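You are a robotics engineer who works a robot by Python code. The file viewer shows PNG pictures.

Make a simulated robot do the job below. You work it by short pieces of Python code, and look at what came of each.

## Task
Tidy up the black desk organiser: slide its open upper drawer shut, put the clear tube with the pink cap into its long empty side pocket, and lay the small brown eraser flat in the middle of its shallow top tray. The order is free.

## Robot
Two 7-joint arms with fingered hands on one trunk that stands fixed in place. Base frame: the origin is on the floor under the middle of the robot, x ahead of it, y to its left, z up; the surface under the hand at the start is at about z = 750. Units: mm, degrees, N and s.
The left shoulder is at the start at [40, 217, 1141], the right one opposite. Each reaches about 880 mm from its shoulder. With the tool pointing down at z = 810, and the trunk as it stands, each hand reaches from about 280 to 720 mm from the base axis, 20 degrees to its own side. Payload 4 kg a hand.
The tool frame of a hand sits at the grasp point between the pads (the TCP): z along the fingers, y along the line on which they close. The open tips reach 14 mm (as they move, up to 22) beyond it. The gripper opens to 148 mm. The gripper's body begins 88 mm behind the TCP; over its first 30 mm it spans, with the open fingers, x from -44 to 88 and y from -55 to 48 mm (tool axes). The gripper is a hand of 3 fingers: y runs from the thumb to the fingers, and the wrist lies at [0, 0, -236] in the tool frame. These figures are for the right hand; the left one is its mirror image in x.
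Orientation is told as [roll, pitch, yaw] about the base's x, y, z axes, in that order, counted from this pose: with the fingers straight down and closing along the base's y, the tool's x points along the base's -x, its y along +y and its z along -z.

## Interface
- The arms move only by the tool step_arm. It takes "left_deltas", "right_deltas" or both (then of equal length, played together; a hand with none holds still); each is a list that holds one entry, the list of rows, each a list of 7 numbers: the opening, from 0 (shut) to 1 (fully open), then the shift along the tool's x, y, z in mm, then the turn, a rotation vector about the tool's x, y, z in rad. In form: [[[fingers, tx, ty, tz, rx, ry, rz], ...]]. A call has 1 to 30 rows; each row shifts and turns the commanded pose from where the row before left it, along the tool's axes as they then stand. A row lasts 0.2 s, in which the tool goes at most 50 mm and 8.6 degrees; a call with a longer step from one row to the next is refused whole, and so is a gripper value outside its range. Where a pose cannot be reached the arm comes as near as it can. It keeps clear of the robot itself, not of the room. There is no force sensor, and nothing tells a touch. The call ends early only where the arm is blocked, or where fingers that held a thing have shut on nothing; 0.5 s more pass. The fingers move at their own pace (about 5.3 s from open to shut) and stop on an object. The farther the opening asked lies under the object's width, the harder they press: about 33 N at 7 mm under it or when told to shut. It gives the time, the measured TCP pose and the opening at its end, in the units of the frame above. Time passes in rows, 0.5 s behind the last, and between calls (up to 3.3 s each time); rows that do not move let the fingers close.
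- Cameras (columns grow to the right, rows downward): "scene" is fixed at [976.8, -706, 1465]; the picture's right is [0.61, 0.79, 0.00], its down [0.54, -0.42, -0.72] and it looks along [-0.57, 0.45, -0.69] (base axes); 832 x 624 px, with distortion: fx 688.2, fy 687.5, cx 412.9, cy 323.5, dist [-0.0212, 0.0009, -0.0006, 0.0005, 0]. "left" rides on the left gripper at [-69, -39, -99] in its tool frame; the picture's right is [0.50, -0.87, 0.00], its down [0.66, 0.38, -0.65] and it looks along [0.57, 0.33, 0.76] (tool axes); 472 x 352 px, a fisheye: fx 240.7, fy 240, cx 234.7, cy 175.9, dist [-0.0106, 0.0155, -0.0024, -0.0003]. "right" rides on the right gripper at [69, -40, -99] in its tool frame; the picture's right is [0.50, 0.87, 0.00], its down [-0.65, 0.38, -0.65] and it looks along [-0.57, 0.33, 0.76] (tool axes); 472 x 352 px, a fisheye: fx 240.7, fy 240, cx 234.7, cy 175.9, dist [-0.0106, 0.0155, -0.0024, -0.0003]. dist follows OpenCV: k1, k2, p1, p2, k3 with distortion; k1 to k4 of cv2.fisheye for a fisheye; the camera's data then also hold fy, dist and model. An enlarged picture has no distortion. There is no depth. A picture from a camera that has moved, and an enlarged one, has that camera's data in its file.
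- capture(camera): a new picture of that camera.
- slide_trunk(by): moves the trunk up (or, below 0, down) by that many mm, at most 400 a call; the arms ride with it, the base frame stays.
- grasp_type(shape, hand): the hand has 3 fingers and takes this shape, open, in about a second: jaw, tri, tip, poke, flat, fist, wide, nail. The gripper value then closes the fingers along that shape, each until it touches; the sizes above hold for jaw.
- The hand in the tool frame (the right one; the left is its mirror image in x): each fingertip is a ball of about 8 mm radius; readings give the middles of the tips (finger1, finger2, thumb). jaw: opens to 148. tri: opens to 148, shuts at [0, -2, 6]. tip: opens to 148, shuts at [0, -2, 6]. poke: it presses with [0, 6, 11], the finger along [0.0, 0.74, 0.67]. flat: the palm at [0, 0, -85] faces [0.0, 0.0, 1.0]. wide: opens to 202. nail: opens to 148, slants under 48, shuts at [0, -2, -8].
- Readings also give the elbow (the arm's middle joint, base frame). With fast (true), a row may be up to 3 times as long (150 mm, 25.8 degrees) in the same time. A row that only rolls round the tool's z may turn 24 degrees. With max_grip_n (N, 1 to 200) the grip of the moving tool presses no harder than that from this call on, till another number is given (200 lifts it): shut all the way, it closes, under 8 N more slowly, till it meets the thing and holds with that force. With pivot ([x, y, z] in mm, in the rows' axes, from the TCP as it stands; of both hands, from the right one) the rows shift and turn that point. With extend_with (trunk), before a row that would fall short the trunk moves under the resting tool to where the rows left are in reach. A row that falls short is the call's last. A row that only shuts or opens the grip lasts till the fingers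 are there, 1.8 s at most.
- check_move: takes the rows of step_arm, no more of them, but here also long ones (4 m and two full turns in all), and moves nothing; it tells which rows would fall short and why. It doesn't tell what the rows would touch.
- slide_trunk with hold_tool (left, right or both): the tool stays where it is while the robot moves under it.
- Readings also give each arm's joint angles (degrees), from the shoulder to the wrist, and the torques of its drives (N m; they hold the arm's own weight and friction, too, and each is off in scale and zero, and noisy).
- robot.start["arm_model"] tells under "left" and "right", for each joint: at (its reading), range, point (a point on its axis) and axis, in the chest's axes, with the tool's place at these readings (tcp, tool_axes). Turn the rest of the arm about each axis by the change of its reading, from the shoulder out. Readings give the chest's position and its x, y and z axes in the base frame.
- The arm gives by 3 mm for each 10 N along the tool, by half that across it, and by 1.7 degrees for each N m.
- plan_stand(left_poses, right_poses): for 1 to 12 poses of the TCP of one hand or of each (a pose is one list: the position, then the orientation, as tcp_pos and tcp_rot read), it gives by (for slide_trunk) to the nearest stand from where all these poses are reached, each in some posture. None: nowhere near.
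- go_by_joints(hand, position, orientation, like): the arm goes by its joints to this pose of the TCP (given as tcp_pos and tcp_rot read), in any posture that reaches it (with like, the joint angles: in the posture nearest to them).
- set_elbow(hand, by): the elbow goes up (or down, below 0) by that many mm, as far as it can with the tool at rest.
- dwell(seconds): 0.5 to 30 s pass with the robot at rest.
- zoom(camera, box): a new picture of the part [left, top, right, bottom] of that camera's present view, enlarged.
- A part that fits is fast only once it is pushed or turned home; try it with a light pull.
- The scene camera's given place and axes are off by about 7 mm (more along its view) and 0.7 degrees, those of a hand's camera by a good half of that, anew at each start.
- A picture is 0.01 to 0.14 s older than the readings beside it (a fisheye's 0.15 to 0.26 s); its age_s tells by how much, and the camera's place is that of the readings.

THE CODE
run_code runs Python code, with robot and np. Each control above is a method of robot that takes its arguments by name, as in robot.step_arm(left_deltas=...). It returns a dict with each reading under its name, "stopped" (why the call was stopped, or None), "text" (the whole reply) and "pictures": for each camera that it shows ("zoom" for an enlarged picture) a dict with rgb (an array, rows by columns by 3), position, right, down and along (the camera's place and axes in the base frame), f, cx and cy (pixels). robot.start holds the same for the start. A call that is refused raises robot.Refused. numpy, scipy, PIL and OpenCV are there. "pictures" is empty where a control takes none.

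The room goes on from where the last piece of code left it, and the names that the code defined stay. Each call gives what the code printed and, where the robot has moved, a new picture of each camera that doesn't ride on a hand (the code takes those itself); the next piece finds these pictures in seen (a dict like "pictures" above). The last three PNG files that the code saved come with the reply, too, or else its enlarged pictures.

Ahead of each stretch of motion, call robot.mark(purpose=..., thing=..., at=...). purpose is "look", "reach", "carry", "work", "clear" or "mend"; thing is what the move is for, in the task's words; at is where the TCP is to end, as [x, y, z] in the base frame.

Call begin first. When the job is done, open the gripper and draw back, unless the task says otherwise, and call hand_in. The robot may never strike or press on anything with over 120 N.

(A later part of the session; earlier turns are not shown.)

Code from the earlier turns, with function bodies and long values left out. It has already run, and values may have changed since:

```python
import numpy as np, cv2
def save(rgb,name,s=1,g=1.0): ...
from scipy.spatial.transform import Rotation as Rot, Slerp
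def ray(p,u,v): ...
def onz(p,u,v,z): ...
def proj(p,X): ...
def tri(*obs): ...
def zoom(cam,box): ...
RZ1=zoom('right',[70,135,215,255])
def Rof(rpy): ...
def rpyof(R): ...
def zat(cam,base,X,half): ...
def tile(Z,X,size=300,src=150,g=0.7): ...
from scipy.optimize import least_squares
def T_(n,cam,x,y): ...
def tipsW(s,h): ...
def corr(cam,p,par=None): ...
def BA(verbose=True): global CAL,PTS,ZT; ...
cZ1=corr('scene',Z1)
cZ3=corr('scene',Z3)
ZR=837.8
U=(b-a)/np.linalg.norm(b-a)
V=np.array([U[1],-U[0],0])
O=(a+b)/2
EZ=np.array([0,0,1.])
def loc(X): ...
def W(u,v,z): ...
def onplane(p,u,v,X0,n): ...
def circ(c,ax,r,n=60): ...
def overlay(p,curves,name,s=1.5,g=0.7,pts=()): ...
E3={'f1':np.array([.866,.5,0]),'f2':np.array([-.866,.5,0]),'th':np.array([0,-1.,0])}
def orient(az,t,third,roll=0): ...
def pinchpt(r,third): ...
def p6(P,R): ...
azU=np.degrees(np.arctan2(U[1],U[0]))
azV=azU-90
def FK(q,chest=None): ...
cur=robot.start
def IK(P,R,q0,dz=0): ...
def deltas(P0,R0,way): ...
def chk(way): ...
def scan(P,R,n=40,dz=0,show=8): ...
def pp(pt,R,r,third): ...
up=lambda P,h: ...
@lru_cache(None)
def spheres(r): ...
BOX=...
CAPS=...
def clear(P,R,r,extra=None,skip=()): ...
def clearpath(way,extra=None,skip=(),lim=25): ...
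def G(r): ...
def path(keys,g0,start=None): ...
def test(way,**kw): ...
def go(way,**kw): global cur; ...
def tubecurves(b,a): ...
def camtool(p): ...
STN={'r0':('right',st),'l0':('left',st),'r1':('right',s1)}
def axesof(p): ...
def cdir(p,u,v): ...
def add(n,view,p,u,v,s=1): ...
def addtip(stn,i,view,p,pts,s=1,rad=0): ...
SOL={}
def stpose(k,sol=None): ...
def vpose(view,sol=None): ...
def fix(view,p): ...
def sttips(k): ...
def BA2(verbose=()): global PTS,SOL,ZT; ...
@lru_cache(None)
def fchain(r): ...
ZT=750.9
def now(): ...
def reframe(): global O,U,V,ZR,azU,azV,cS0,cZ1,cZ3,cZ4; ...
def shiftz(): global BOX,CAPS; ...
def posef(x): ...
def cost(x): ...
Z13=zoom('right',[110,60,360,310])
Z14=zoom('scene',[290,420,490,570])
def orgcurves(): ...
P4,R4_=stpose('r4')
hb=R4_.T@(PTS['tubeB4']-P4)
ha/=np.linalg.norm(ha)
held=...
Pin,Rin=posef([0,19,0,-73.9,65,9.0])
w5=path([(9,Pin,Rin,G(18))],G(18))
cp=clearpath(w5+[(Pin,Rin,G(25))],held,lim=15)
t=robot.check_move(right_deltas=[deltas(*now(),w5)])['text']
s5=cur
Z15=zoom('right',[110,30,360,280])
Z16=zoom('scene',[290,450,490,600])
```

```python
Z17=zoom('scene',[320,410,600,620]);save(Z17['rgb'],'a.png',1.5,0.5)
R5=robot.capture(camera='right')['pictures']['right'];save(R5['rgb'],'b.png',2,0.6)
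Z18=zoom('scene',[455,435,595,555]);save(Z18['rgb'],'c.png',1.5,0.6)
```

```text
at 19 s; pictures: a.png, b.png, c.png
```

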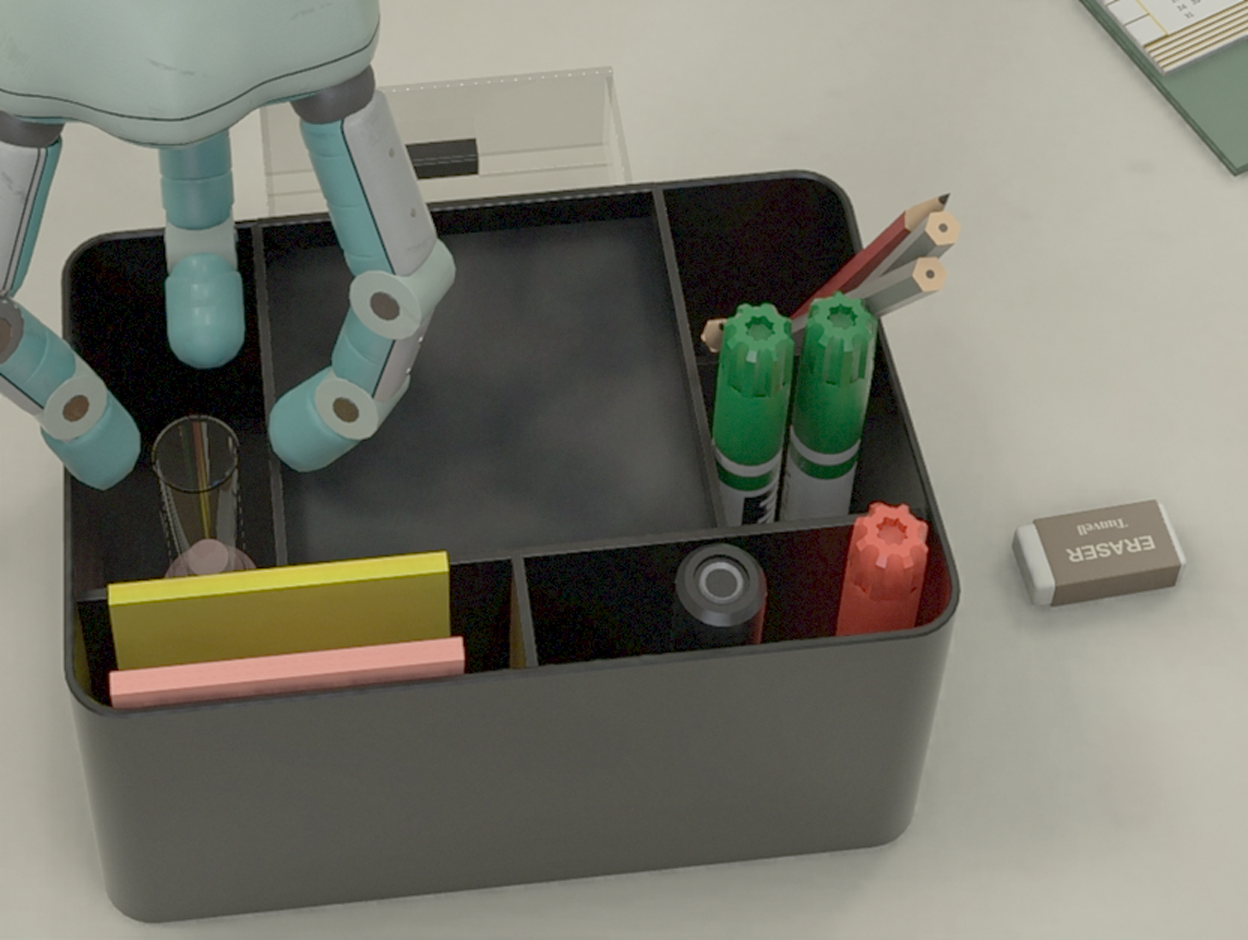

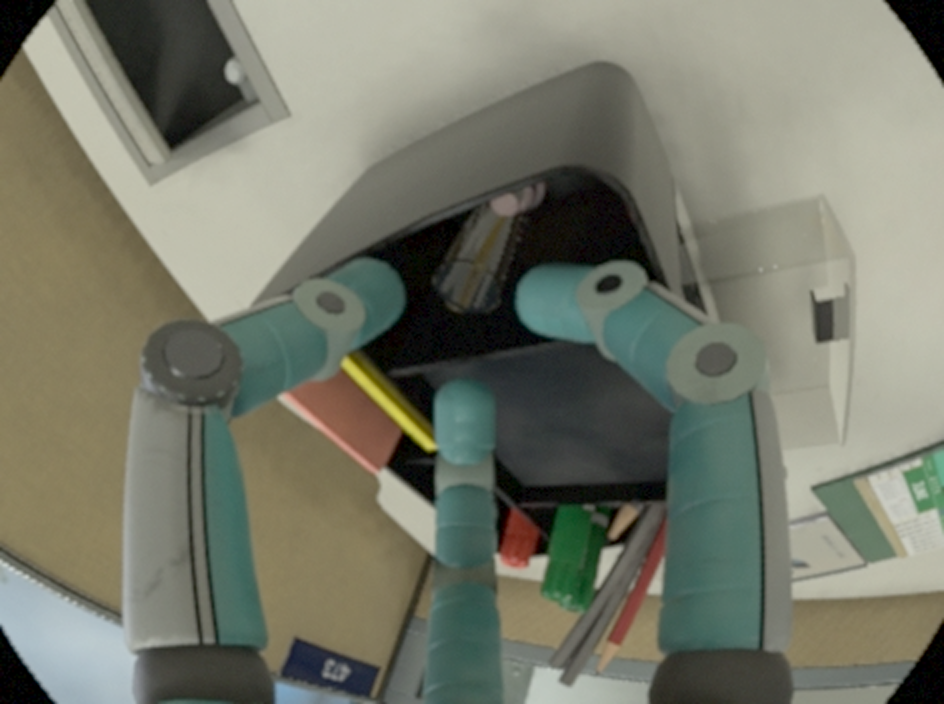

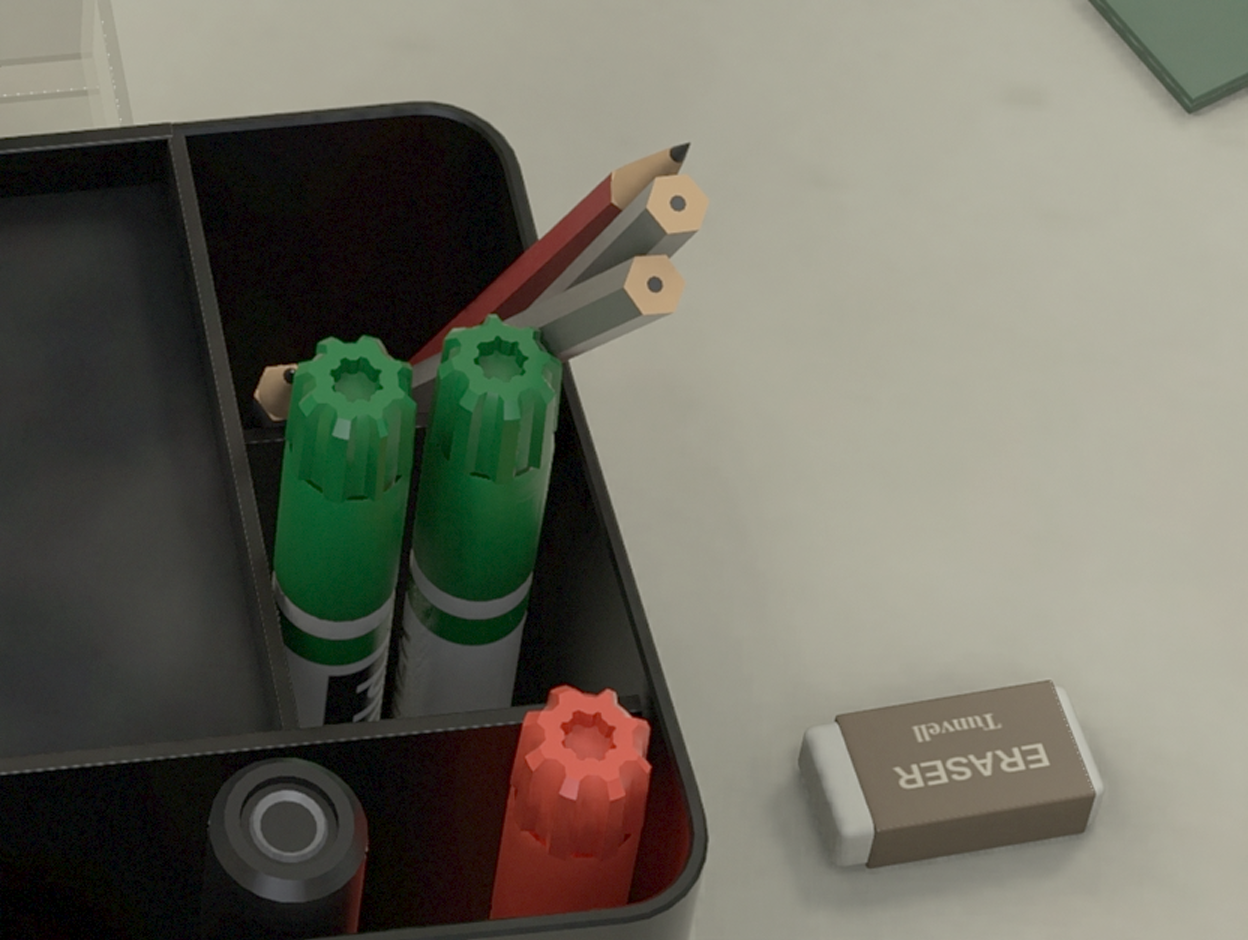

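```python
cZ17=fix('scene',Z17);cZ18=fix('scene',Z18)
def fitframe(locs,Xs):
    global U,V,O,azU,azV
    def f(x):
        a=np.radians(x[2]);u=np.array([np.cos(a),np.sin(a)]);v=np.array([u[1],-u[0]])
        return np.concatenate([x[:2]+l[0]*u+l[1]*v-X[:2] for l,X in zip(locs,Xs)])
    s=least_squares(f,[O[0],O[1],azU]);print('shift',(s.x-[O[0],O[1],azU]).round(2),'res',np.abs(s.fun).max().round(2))
    azU=s.x[2];azV=azU-90;a=np.radians(azU);U=np.array([np.cos(a),np.sin(a),0]);V=np.array([U[1],-U[0],0]);O=np.array([s.x[0],s.x[1],0])
O_start,azU_start=O.copy(),azU
LM=[loc(onz(cZ1,u/1.5,v/1.5,ZR)) for u,v in [(690,183),(290,211),(545,545)]];print(LM)
fitframe(LM,[onz(cZ17,u/1.5,v/1.5,ZR) for u,v in [(657,185),(256,220),(517,554)]])
cR5=fix('r5',R5)
for n,a,b in (('pa',(655,285),(556,666)),('pb',(678,204),(565,684)),('pr',(689,143),(598,674))):
    X,e=tri((cZ18,a[0]/1.5,a[1]/1.5),(cR5,b[0]/2,b[1]/2));print(n,loc(X),e)
    CAPS[n]=((56,7,757),loc(X),4.5)
print('drawer',loc(onz(cZ17,612/1.5,67/1.5,PTS['drTR'][2])),PTS['drTR'][2])
X,e=tri((fix('scene',Z16),462/1.5,386/1.5),(fix('r5',Z15),468/2,470/2));print('tube top',loc(X),e)
er=[onz(cZ3,u,v,ZT+10.5) for u,v in [(254,262),(503,222),(539,318),(288,366)]];print([loc(e) for e in er])
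OFF=np.array([-0.5,-0.7,0])
P0,R_0=now()
Rd=orient(azV,53,'f2');rd=40
Pd0=pp(W(0,-72,812),Rd,rd,'f2');Pd1=pp(W(0,-6.5,812),Rd,rd,'f2')
sl=Slerp([0,1],Rot.from_matrix([R_0,Rd]))
w6=path([(3,P0+EZ*32,sl(0.02).as_matrix(),G(25)),(10,W(-14,-50,880),sl(0.8).as_matrix(),G(rd)),(15,Pd0,Rd,G(rd))],G(25))
w6=[(P,R,G(25) if i<3 else G(rd)) for i,(P,R,g) in enumerate(w6)]
test(w6)
print(clearpath([(Pd1,Rd,G(rd))]))
```

```text
[array([ 49.5,   1.4, 839.5]), array([-4.990e+01,  8.000e-01,  8.395e+02]), array([  2.4,  96.7, 839.5])]
shift [-3.59 -7.63  1.11] res 0.45
pa [ 93.2  80.  908.2] [0.0, 0.0]
pb [ 96.4  74.4 916.3] [0.1, 0.1]
pr [101.8  60.7 908.8] [0.4, 0.4]
drawer [ 46.5 -49.4 823.3] 823.338671239539
tube top [-68.1  56.7 827.8] [0.1, 0.1]
[array([135.7,  60.2, 762.2]), array([174.5,  57.8, 762.2]), array([175.3,  73.8, 762.2]), array([136.5,  77.4, 762.2])]
rows 15 max step 22.8 10.0
every row is in reach
{'divL': (6.6, 'f1_dist', 0), 'front': (7.7, 'f1_mid', 0), 'drawer': (11.2, 'th_dist', 12), 'wallL': (12.3, 'th_dist', 0), 'mid': (13.8, 'f1_dist', 0)}
{'drawer': (-9.1, 'f1_mid', 0), 'front': (-1.5, 'f1_dist', 0), 'mid': (-1.5, 'f1_dist', 0), 'divL': (7.0, 'th_dist', 0), 'right': (7.0, 'f1_dist', 0)}
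at 19 s; pictures: scene
```

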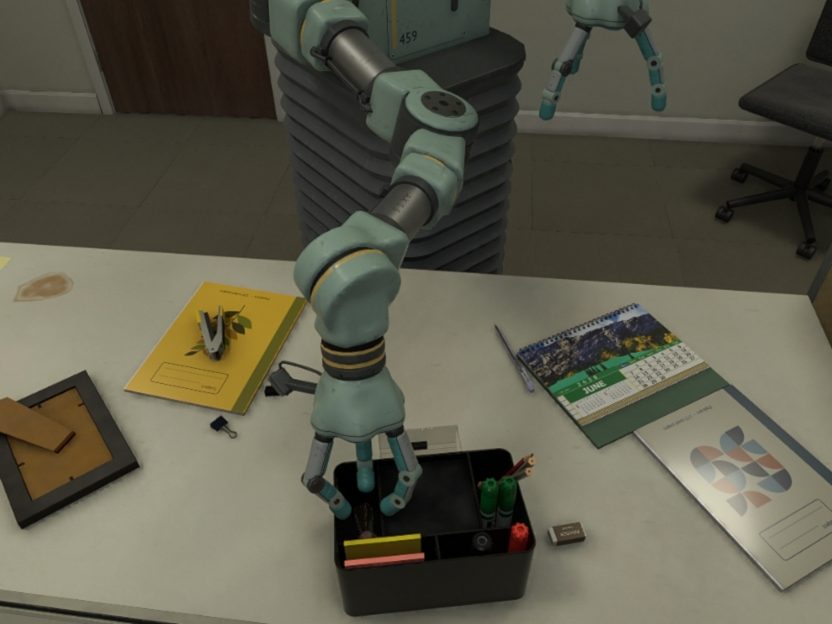

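```python
w6=path([(3,P0+EZ*32,sl(0.04).as_matrix(),G(25)),(12,W(-12,-55,885),sl(0.8).as_matrix(),G(rd)),(17,Pd0,Rd,G(rd))],G(25))
w6=[(P,R,G(25) if i<3 else G(rd)) for i,(P,R,g) in enumerate(w6)]
test(w6)
robot.mark(purpose='reach',thing='open upper drawer',at=[float(x) for x in Pd0])
go(w6)
s6=cur;STN['r6']=('right',s6)
R6=robot.capture(camera='right')['pictures']['right']
Z19=zoom('right',[105,20,365,280]);Z20=zoom('scene',[340,385,520,520])
def drcurves(v): return [np.array([W(u,v,z) for u,z in [(-47,823.3),(47,823.3),(47,791.5),(-47,791.5),(-47,823.3)]])]
cs=orgcurves()+drcurves(-49.6)
overlay(fix('r6',Z19),cs,'a.png',2,0.55,pts=sttips('r6'));overlay(fix('scene',Z20),cs,'b.png',1.5,0.6,pts=sttips('r6'));
```

```text
rows 17 max step 18.7 7.3
every row is in reach
{'divL': (6.5, 'f1_dist', 0), 'front': (7.5, 'f1_mid', 0), 'wallL': (12.1, 'th_dist', 0), 'drawer': (12.8, 'th_dist', 14), 'mid': (13.6, 'f1_dist', 0)}
stopped None | err [0.6 0.8 0.6] [-0.17  0.08 -0.14]
right_tcp_pos [566.4, -389.2, 832.2]
right_tcp_rot [33.4, -43.9, -76.0]
right_grip_width 63.5
right_fingertips [[34.6, 19.8, 6.4], [-33.7, 20.0, 6.4], [-0.6, -39.8, 5.7]]
right_joint angles [19.4, 0.8, 13.0, 114.6, 132.0, 98.1, 101.9]
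right_joint torques [12.24, 2.92, -2.56, 4.3, -0.14, -0.87, -0.2]
right_elbow [188.6, -228.2, 807.2]
chest position [4.6, -1.7, 1139.4]
tips [[578.9, -356.4, 812.2], [590.9, -404.1, 859.7], [541.8, -414.8, 813.4]]
at 25 s; pictures: scene, a.png, b.png
```

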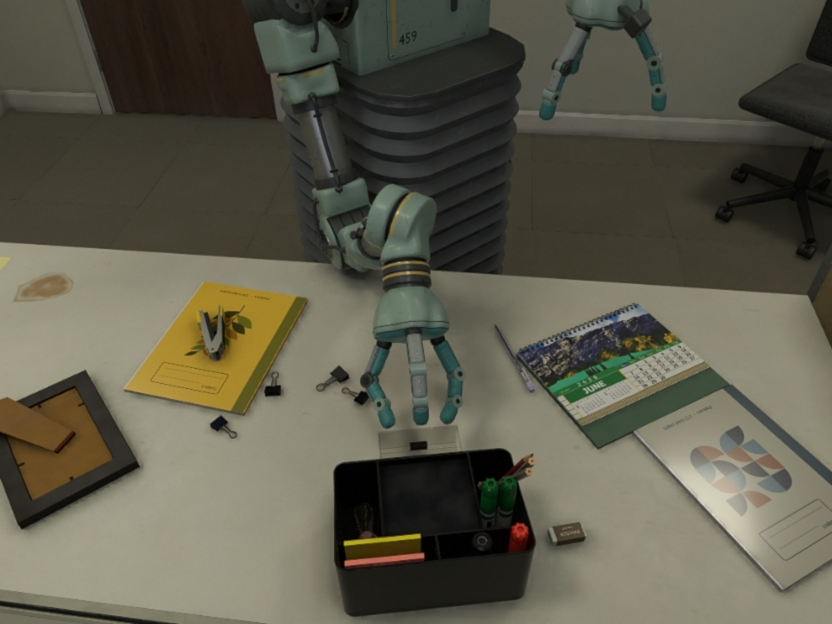

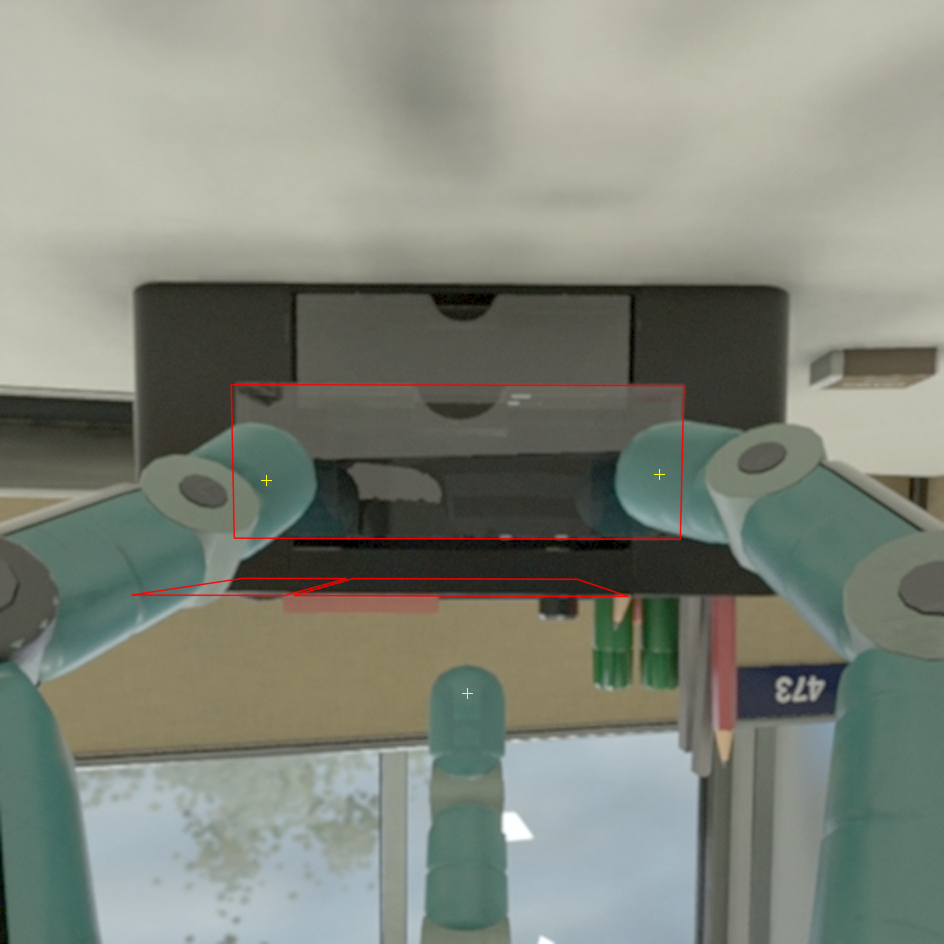

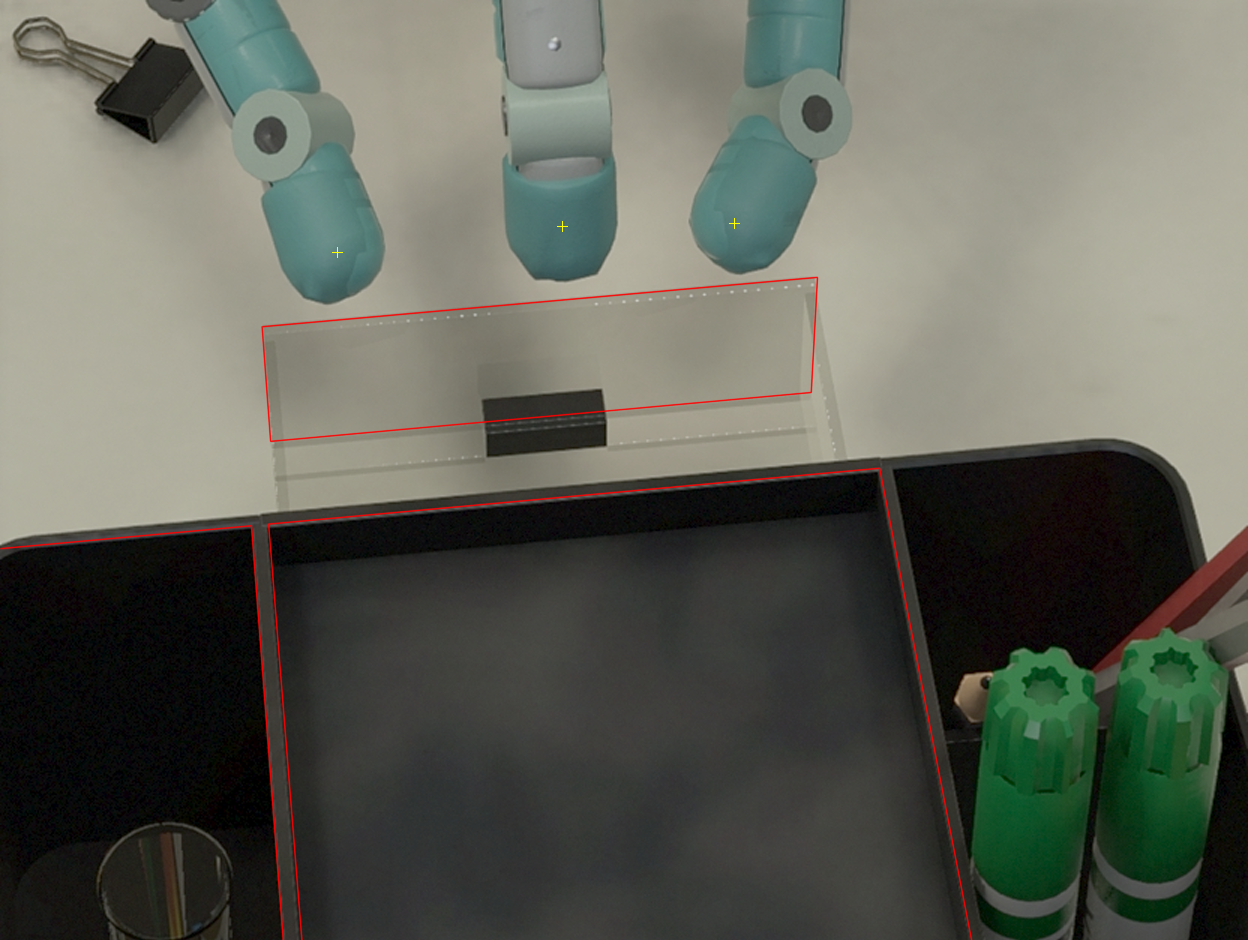

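```python
OFF=np.array([-0.3,-0.4,0.])
robot.mark(purpose='work',thing='open upper drawer',at=[float(x) for x in Pd1])
w7=path([(7,pp(W(0,-30,812),Rd,rd,'f2'),Rd,G(rd))],G(rd))
test(w7,skip=('drawer',))
go(w7)
s7=cur;STN['r7']=('right',s7)
Z21=zoom('scene',[330,400,550,565])
overlay(fix('scene',Z21),orgcurves()+drcurves(-22),'b.png',1.5,0.6,pts=sttips('r7'));
```

```text
rows 7 max step 8.9 0.0
every row is in reach
{'front': (12.5, 'f2_dist', 5), 'mid': (22.0, 'f1_dist', 6)}
stopped None | err [-0.  -0.4 -1. ] [ 0.29 -0.1  -0.26]
right_tcp_pos [601.1, -413.0, 830.6]
right_tcp_rot [33.8, -43.5, -76.4]
right_grip_width 63.6
right_fingertips [[34.6, 19.8, 6.4], [-33.7, 20.0, 6.4], [-0.6, -39.8, 5.7]]
right_joint angles [24.1, 2.9, 15.1, 106.0, 136.0, 93.0, 103.6]
right_joint torques [15.0, 4.41, -2.44, 4.55, -0.07, -0.9, -0.16]
right_elbow [217.1, -240.7, 819.0]
chest position [4.8, -1.8, 1139.4]
tips [[613.7, -380.1, 810.9], [625.5, -428.1, 858.0], [576.5, -438.4, 811.5]]
at 27 s; pictures: scene, b.png
```

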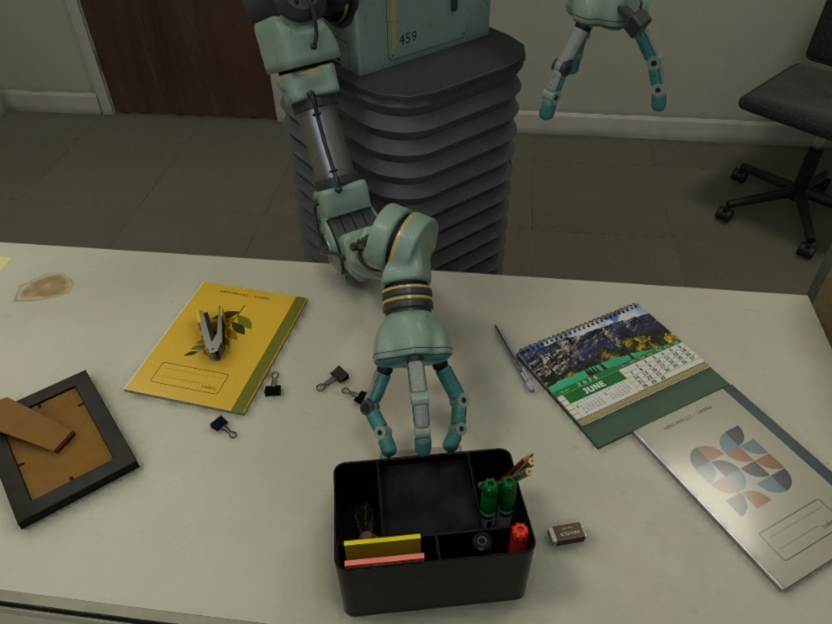

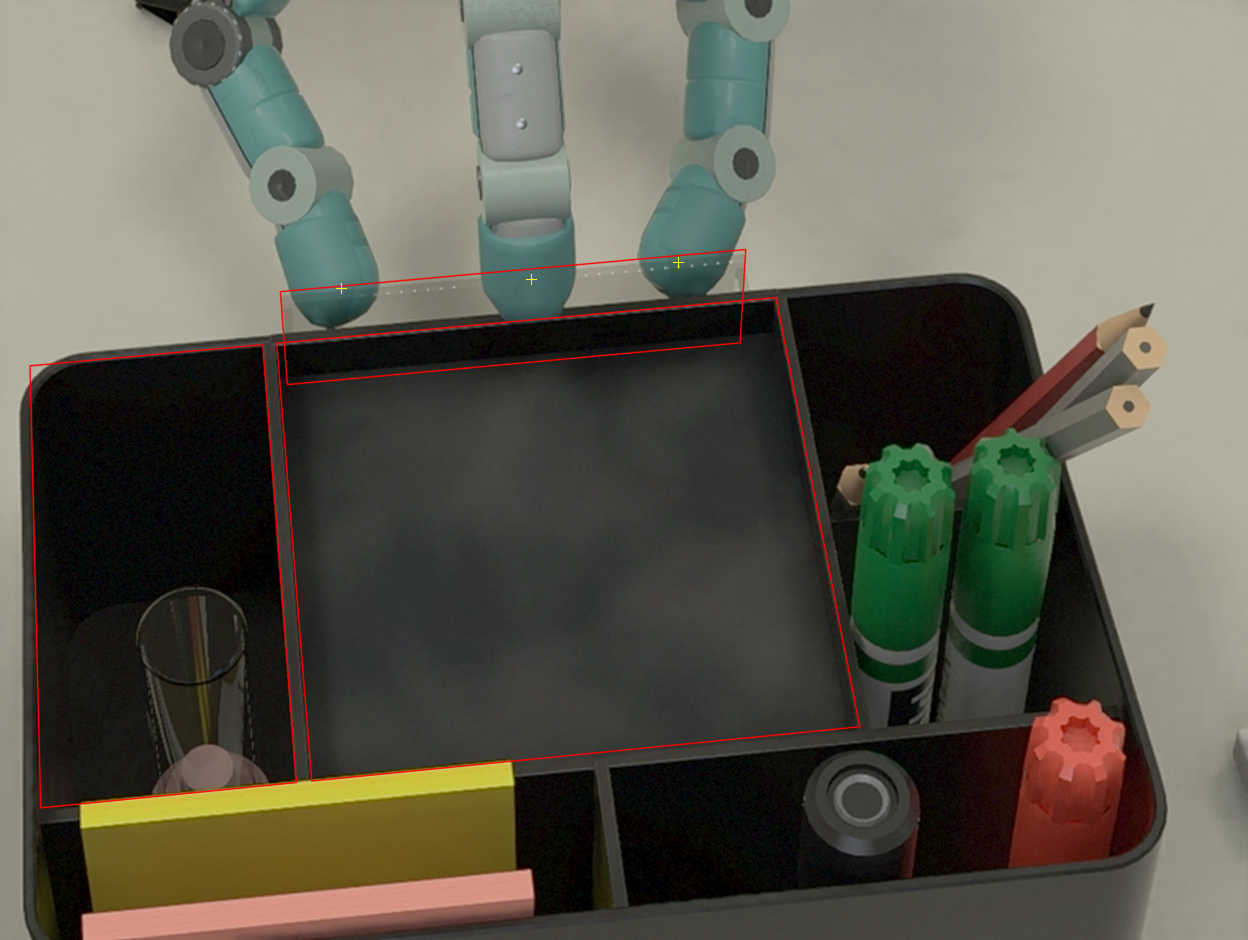

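```python
P0,R_0=now()
w8=path([(7,P0+V*23.2,R_0,G(rd))],G(rd))
go(w8)
s8=cur;STN['r8']=('right',s8)
Z22=zoom('scene',[330,400,550,565]);Z23=zoom('right',[105,20,365,280])
R8=robot.capture(camera='right')['pictures']['right']
overlay(fix('r8',Z23),drcurves(0),'a.png',2,0.55,pts=sttips('r8'));overlay(fix('scene',Z22),orgcurves(),'b.png',1.5,0.6,pts=sttips('r8'));
```

```text
stopped None | err [-0.9  0.5 -0.5] [0. 0. 0.]
right_tcp_pos [619.8, -424.8, 830.1]
right_tcp_rot [33.8, -43.5, -76.4]
right_grip_width 63.6
right_fingertips [[34.6, 19.8, 6.4], [-33.7, 20.0, 6.4], [-0.6, -39.8, 5.7]]
right_joint angles [26.9, 3.9, 16.0, 100.9, 137.8, 89.9, 104.5]
right_joint torques [15.98, 5.42, -2.34, 4.65, -0.01, -1.04, -0.18]
right_elbow [229.4, -249.6, 826.3]
chest position [4.8, -1.8, 1139.4]
tips [[632.4, -391.9, 810.4], [644.2, -439.9, 857.5], [595.2, -450.2, 811.0]]
at 29 s; pictures: scene, a.png, b.png
```

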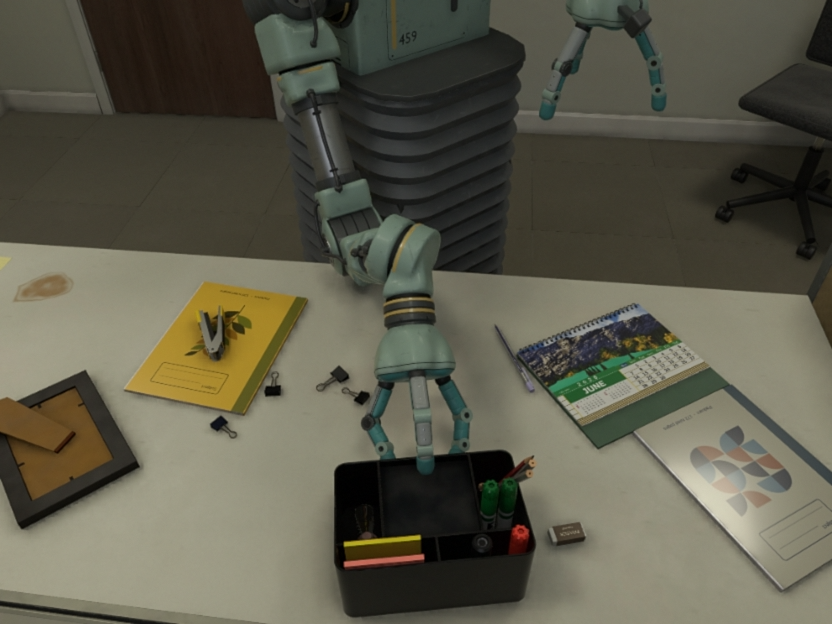

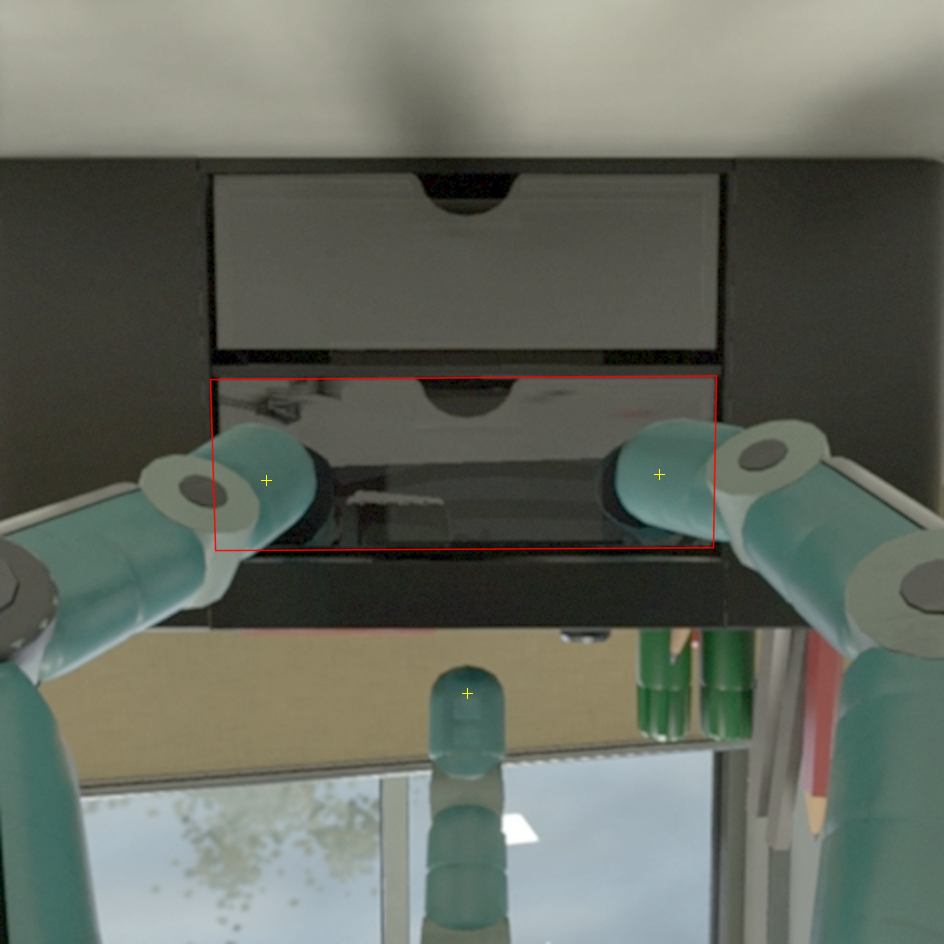

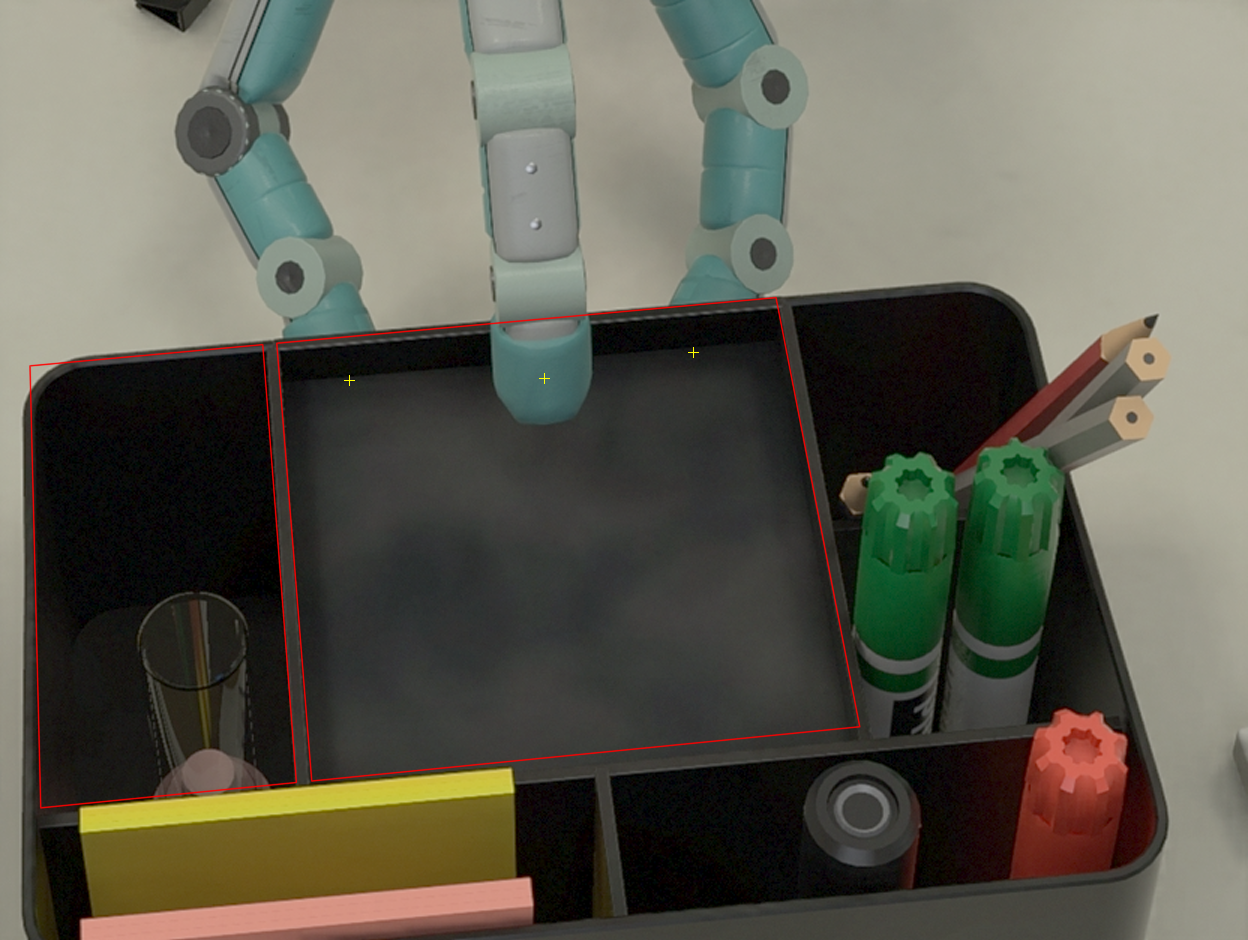

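```python
cZ22=fix('scene',Z22)
fitframe(LM,[onz(cZ22,u/1.5,v/1.5,ZR) for u,v in [(785,303),(271,343),(601,768)]])
BOX['drawer']=(-47,47,0,2,790,823)
ET=ZT+10.7
sl_=[onz(cZ3,u,v,ET) for u,v in [(318,360),(531,323),(282,247),(490,213)]]
ea=(sl_[1]-sl_[0])+(sl_[3]-sl_[2]);ea/=np.linalg.norm(ea);eb=np.array([ea[1],-ea[0],0])
ec=np.mean(sl_,0)-ea*1.7;ec[2]=ZT
azE=np.degrees(np.arctan2(eb[1],eb[0]));print('eraser',ec.round(1),loc(ec),azE,azV)
def ercurves(c,a,n=EZ,L=20.2):
    b=np.cross(a,n);q=[(-L,-9.3),(L,-9.3),(L,9.3),(-L,9.3),(-L,-9.3)]
    return [np.array([c+x*a+y*b+z*n for x,y in q]) for z in (0,10.7)]
overlay(cZ3,ercurves(ec,ea),'a.png',1)
def bythumb(pt,R,r): return pt-R@(r*E3['th']+6*EZ)
re=38
Re0=orient(azV-13,45,'f2');th0=ec-ea*(20.2+8+2.5)+EZ*9.0
Pe0=bythumb(th0,Re0,re)
Re1=orient(azE-1.5,45,'f2');th1=th0+ea*12
Pe1=bythumb(th1,Re1,re)
print(clearpath([(Pe0,Re0,G(re))]),clearpath([(Pe1,Re1,G(re))]))
P0,R_0=now();sl=Slerp([0,1],Rot.from_matrix([R_0,Re0]))
k=lambda n,u,v,z,s:(n,pp(W(u,v,z),sl(s).as_matrix(),rd,'f2'),sl(s).as_matrix(),G(rd))
Ppre=Pe0+EZ*24+U*3-V*6
w9=path([k(3,5,-28,814,0.02),k(11,150,-20,805,0.8),(17,Ppre,Re0,G(rd))],G(rd))
w9=[(P,R,G(rd) if i<8 else G(re)) for i,(P,R,g) in enumerate(w9)]
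test(w9+[(Pe0,Re0,G(re)),(Pe1,Re1,G(re))],lim=-5);print(clearpath(w9[2:]))
```

```text
shift [ 1.62 -0.37 -0.51] res 0.23
eraser [ 759.2 -329.1  751.7] [155.4  63.7 751.7] -28.12221987287184 -32.66895971244676
{'table': (1.0, 'th_dist', 0), 'right': (6.2, 'th_prox', 0), 'front': (14.9, 'th_prox', 0)} {'table': (1.0, 'th_dist', 0), 'right': (6.0, 'th_prox', 0), 'front': (16.1, 'th_prox', 0)}
rows 19 max step 24.9 16.0
every row is in reach
{}
{'front': (7.7, 'f2_dist', 5), 'right': (7.7, 'f2_dist', 5), 'mid': (20.0, 'f1_dist', 0), 'drawer': (20.0, 'f1_dist', 0)}
at 29 s; pictures: scene, a.png
```

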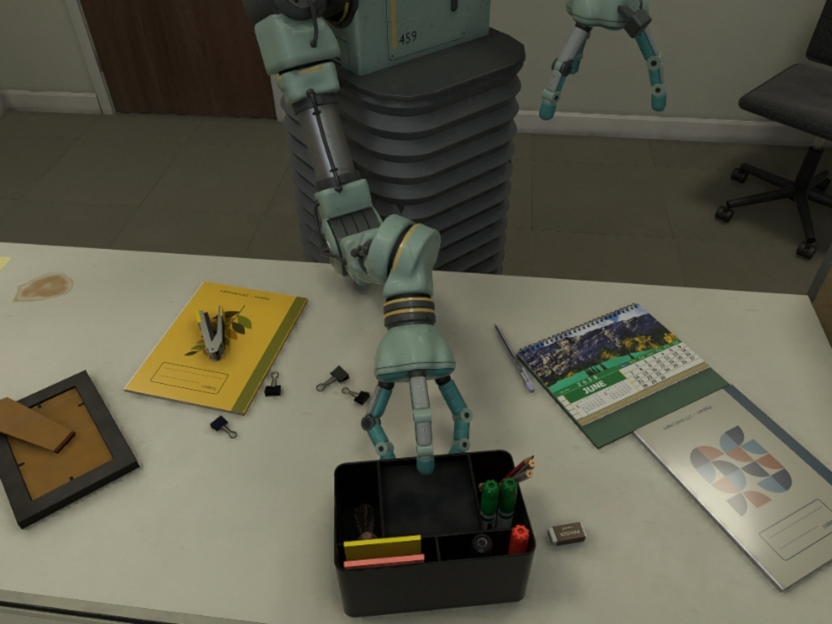

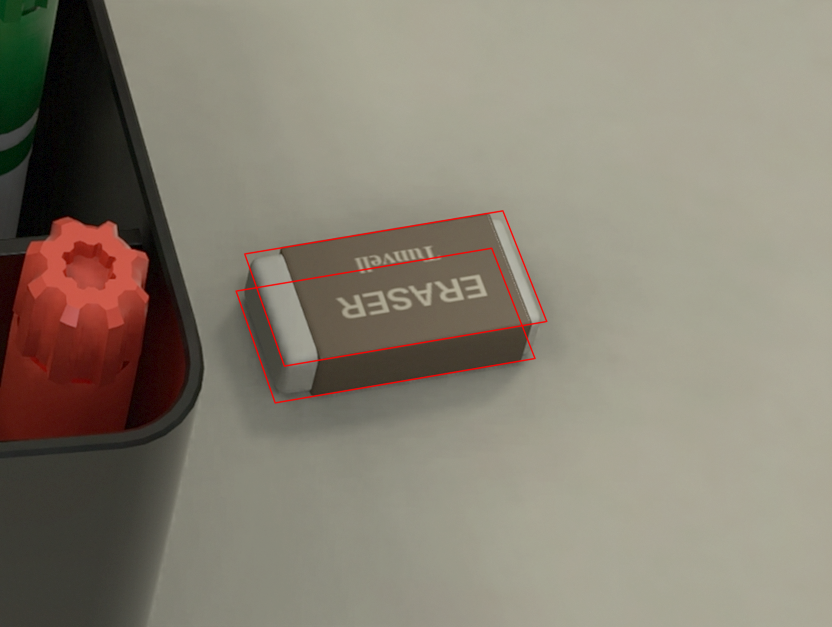

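```python
w9=path([k(3,5,-30,817,0.02),k(11,152,-22,815,0.8),(17,Ppre,Re0,G(rd))],G(rd))
w9=[(P,R,G(rd) if i<10 else G(re)) for i,(P,R,g) in enumerate(w9)]
test(w9,lim=-5);cp=clearpath(w9[2:]);print(cp);assert min(v[0] for v in cp.values())>7
robot.mark(purpose='reach',thing='small brown eraser',at=[float(x) for x in Pe1])
go(w9)
s9=cur;STN['r9']=('right',s9)
Z24=zoom('right',[125,35,345,255]);Z25=zoom('scene',[495,455,645,568])
R9=robot.capture(camera='right')['pictures']['right']
overlay(fix('r9',Z24),ercurves(ec,ea),'a.png',2,0.65,pts=sttips('r9'));overlay(fix('scene',Z25),ercurves(ec,ea),'b.png',1.5,0.65,pts=sttips('r9'));save(R9['rgb'],'c.png',2,0.7)
```

```text
rows 17 max step 23.8 2.0
every row is in reach
{}
{'right': (9.2, 'th_prox', 14), 'front': (10.5, 'th_prox', 12), 'mid': (22.0, 'f1_dist', 0), 'drawer': (22.0, 'f1_dist', 0)}
stopped None | err [ 2.4  0.8 -0. ] [-0.14 -0.04  0.32]
right_tcp_pos [774.0, -332.8, 802.3]
right_tcp_rot [26.6, -37.9, -84.6]
right_grip_width 60.4
right_fingertips [[31.8, 18.9, 5.7], [-32.9, 19.0, 5.5], [0.1, -38.5, 5.6]]
right_joint angles [60.4, -3.1, 10.8, 33.4, 116.2, 71.3, 150.4]
right_joint torques [23.7, 2.09, -2.9, 4.89, -0.42, -0.77, -0.2]
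right_elbow [372.8, -203.1, 984.1]
chest position [5.6, 1.0, 1140.3]
tips [[790.8, -303.9, 785.4], [795.6, -354.6, 825.3], [743.5, -349.3, 784.7]]
at 33 s; pictures: scene, a.png, b.png, c.png
```

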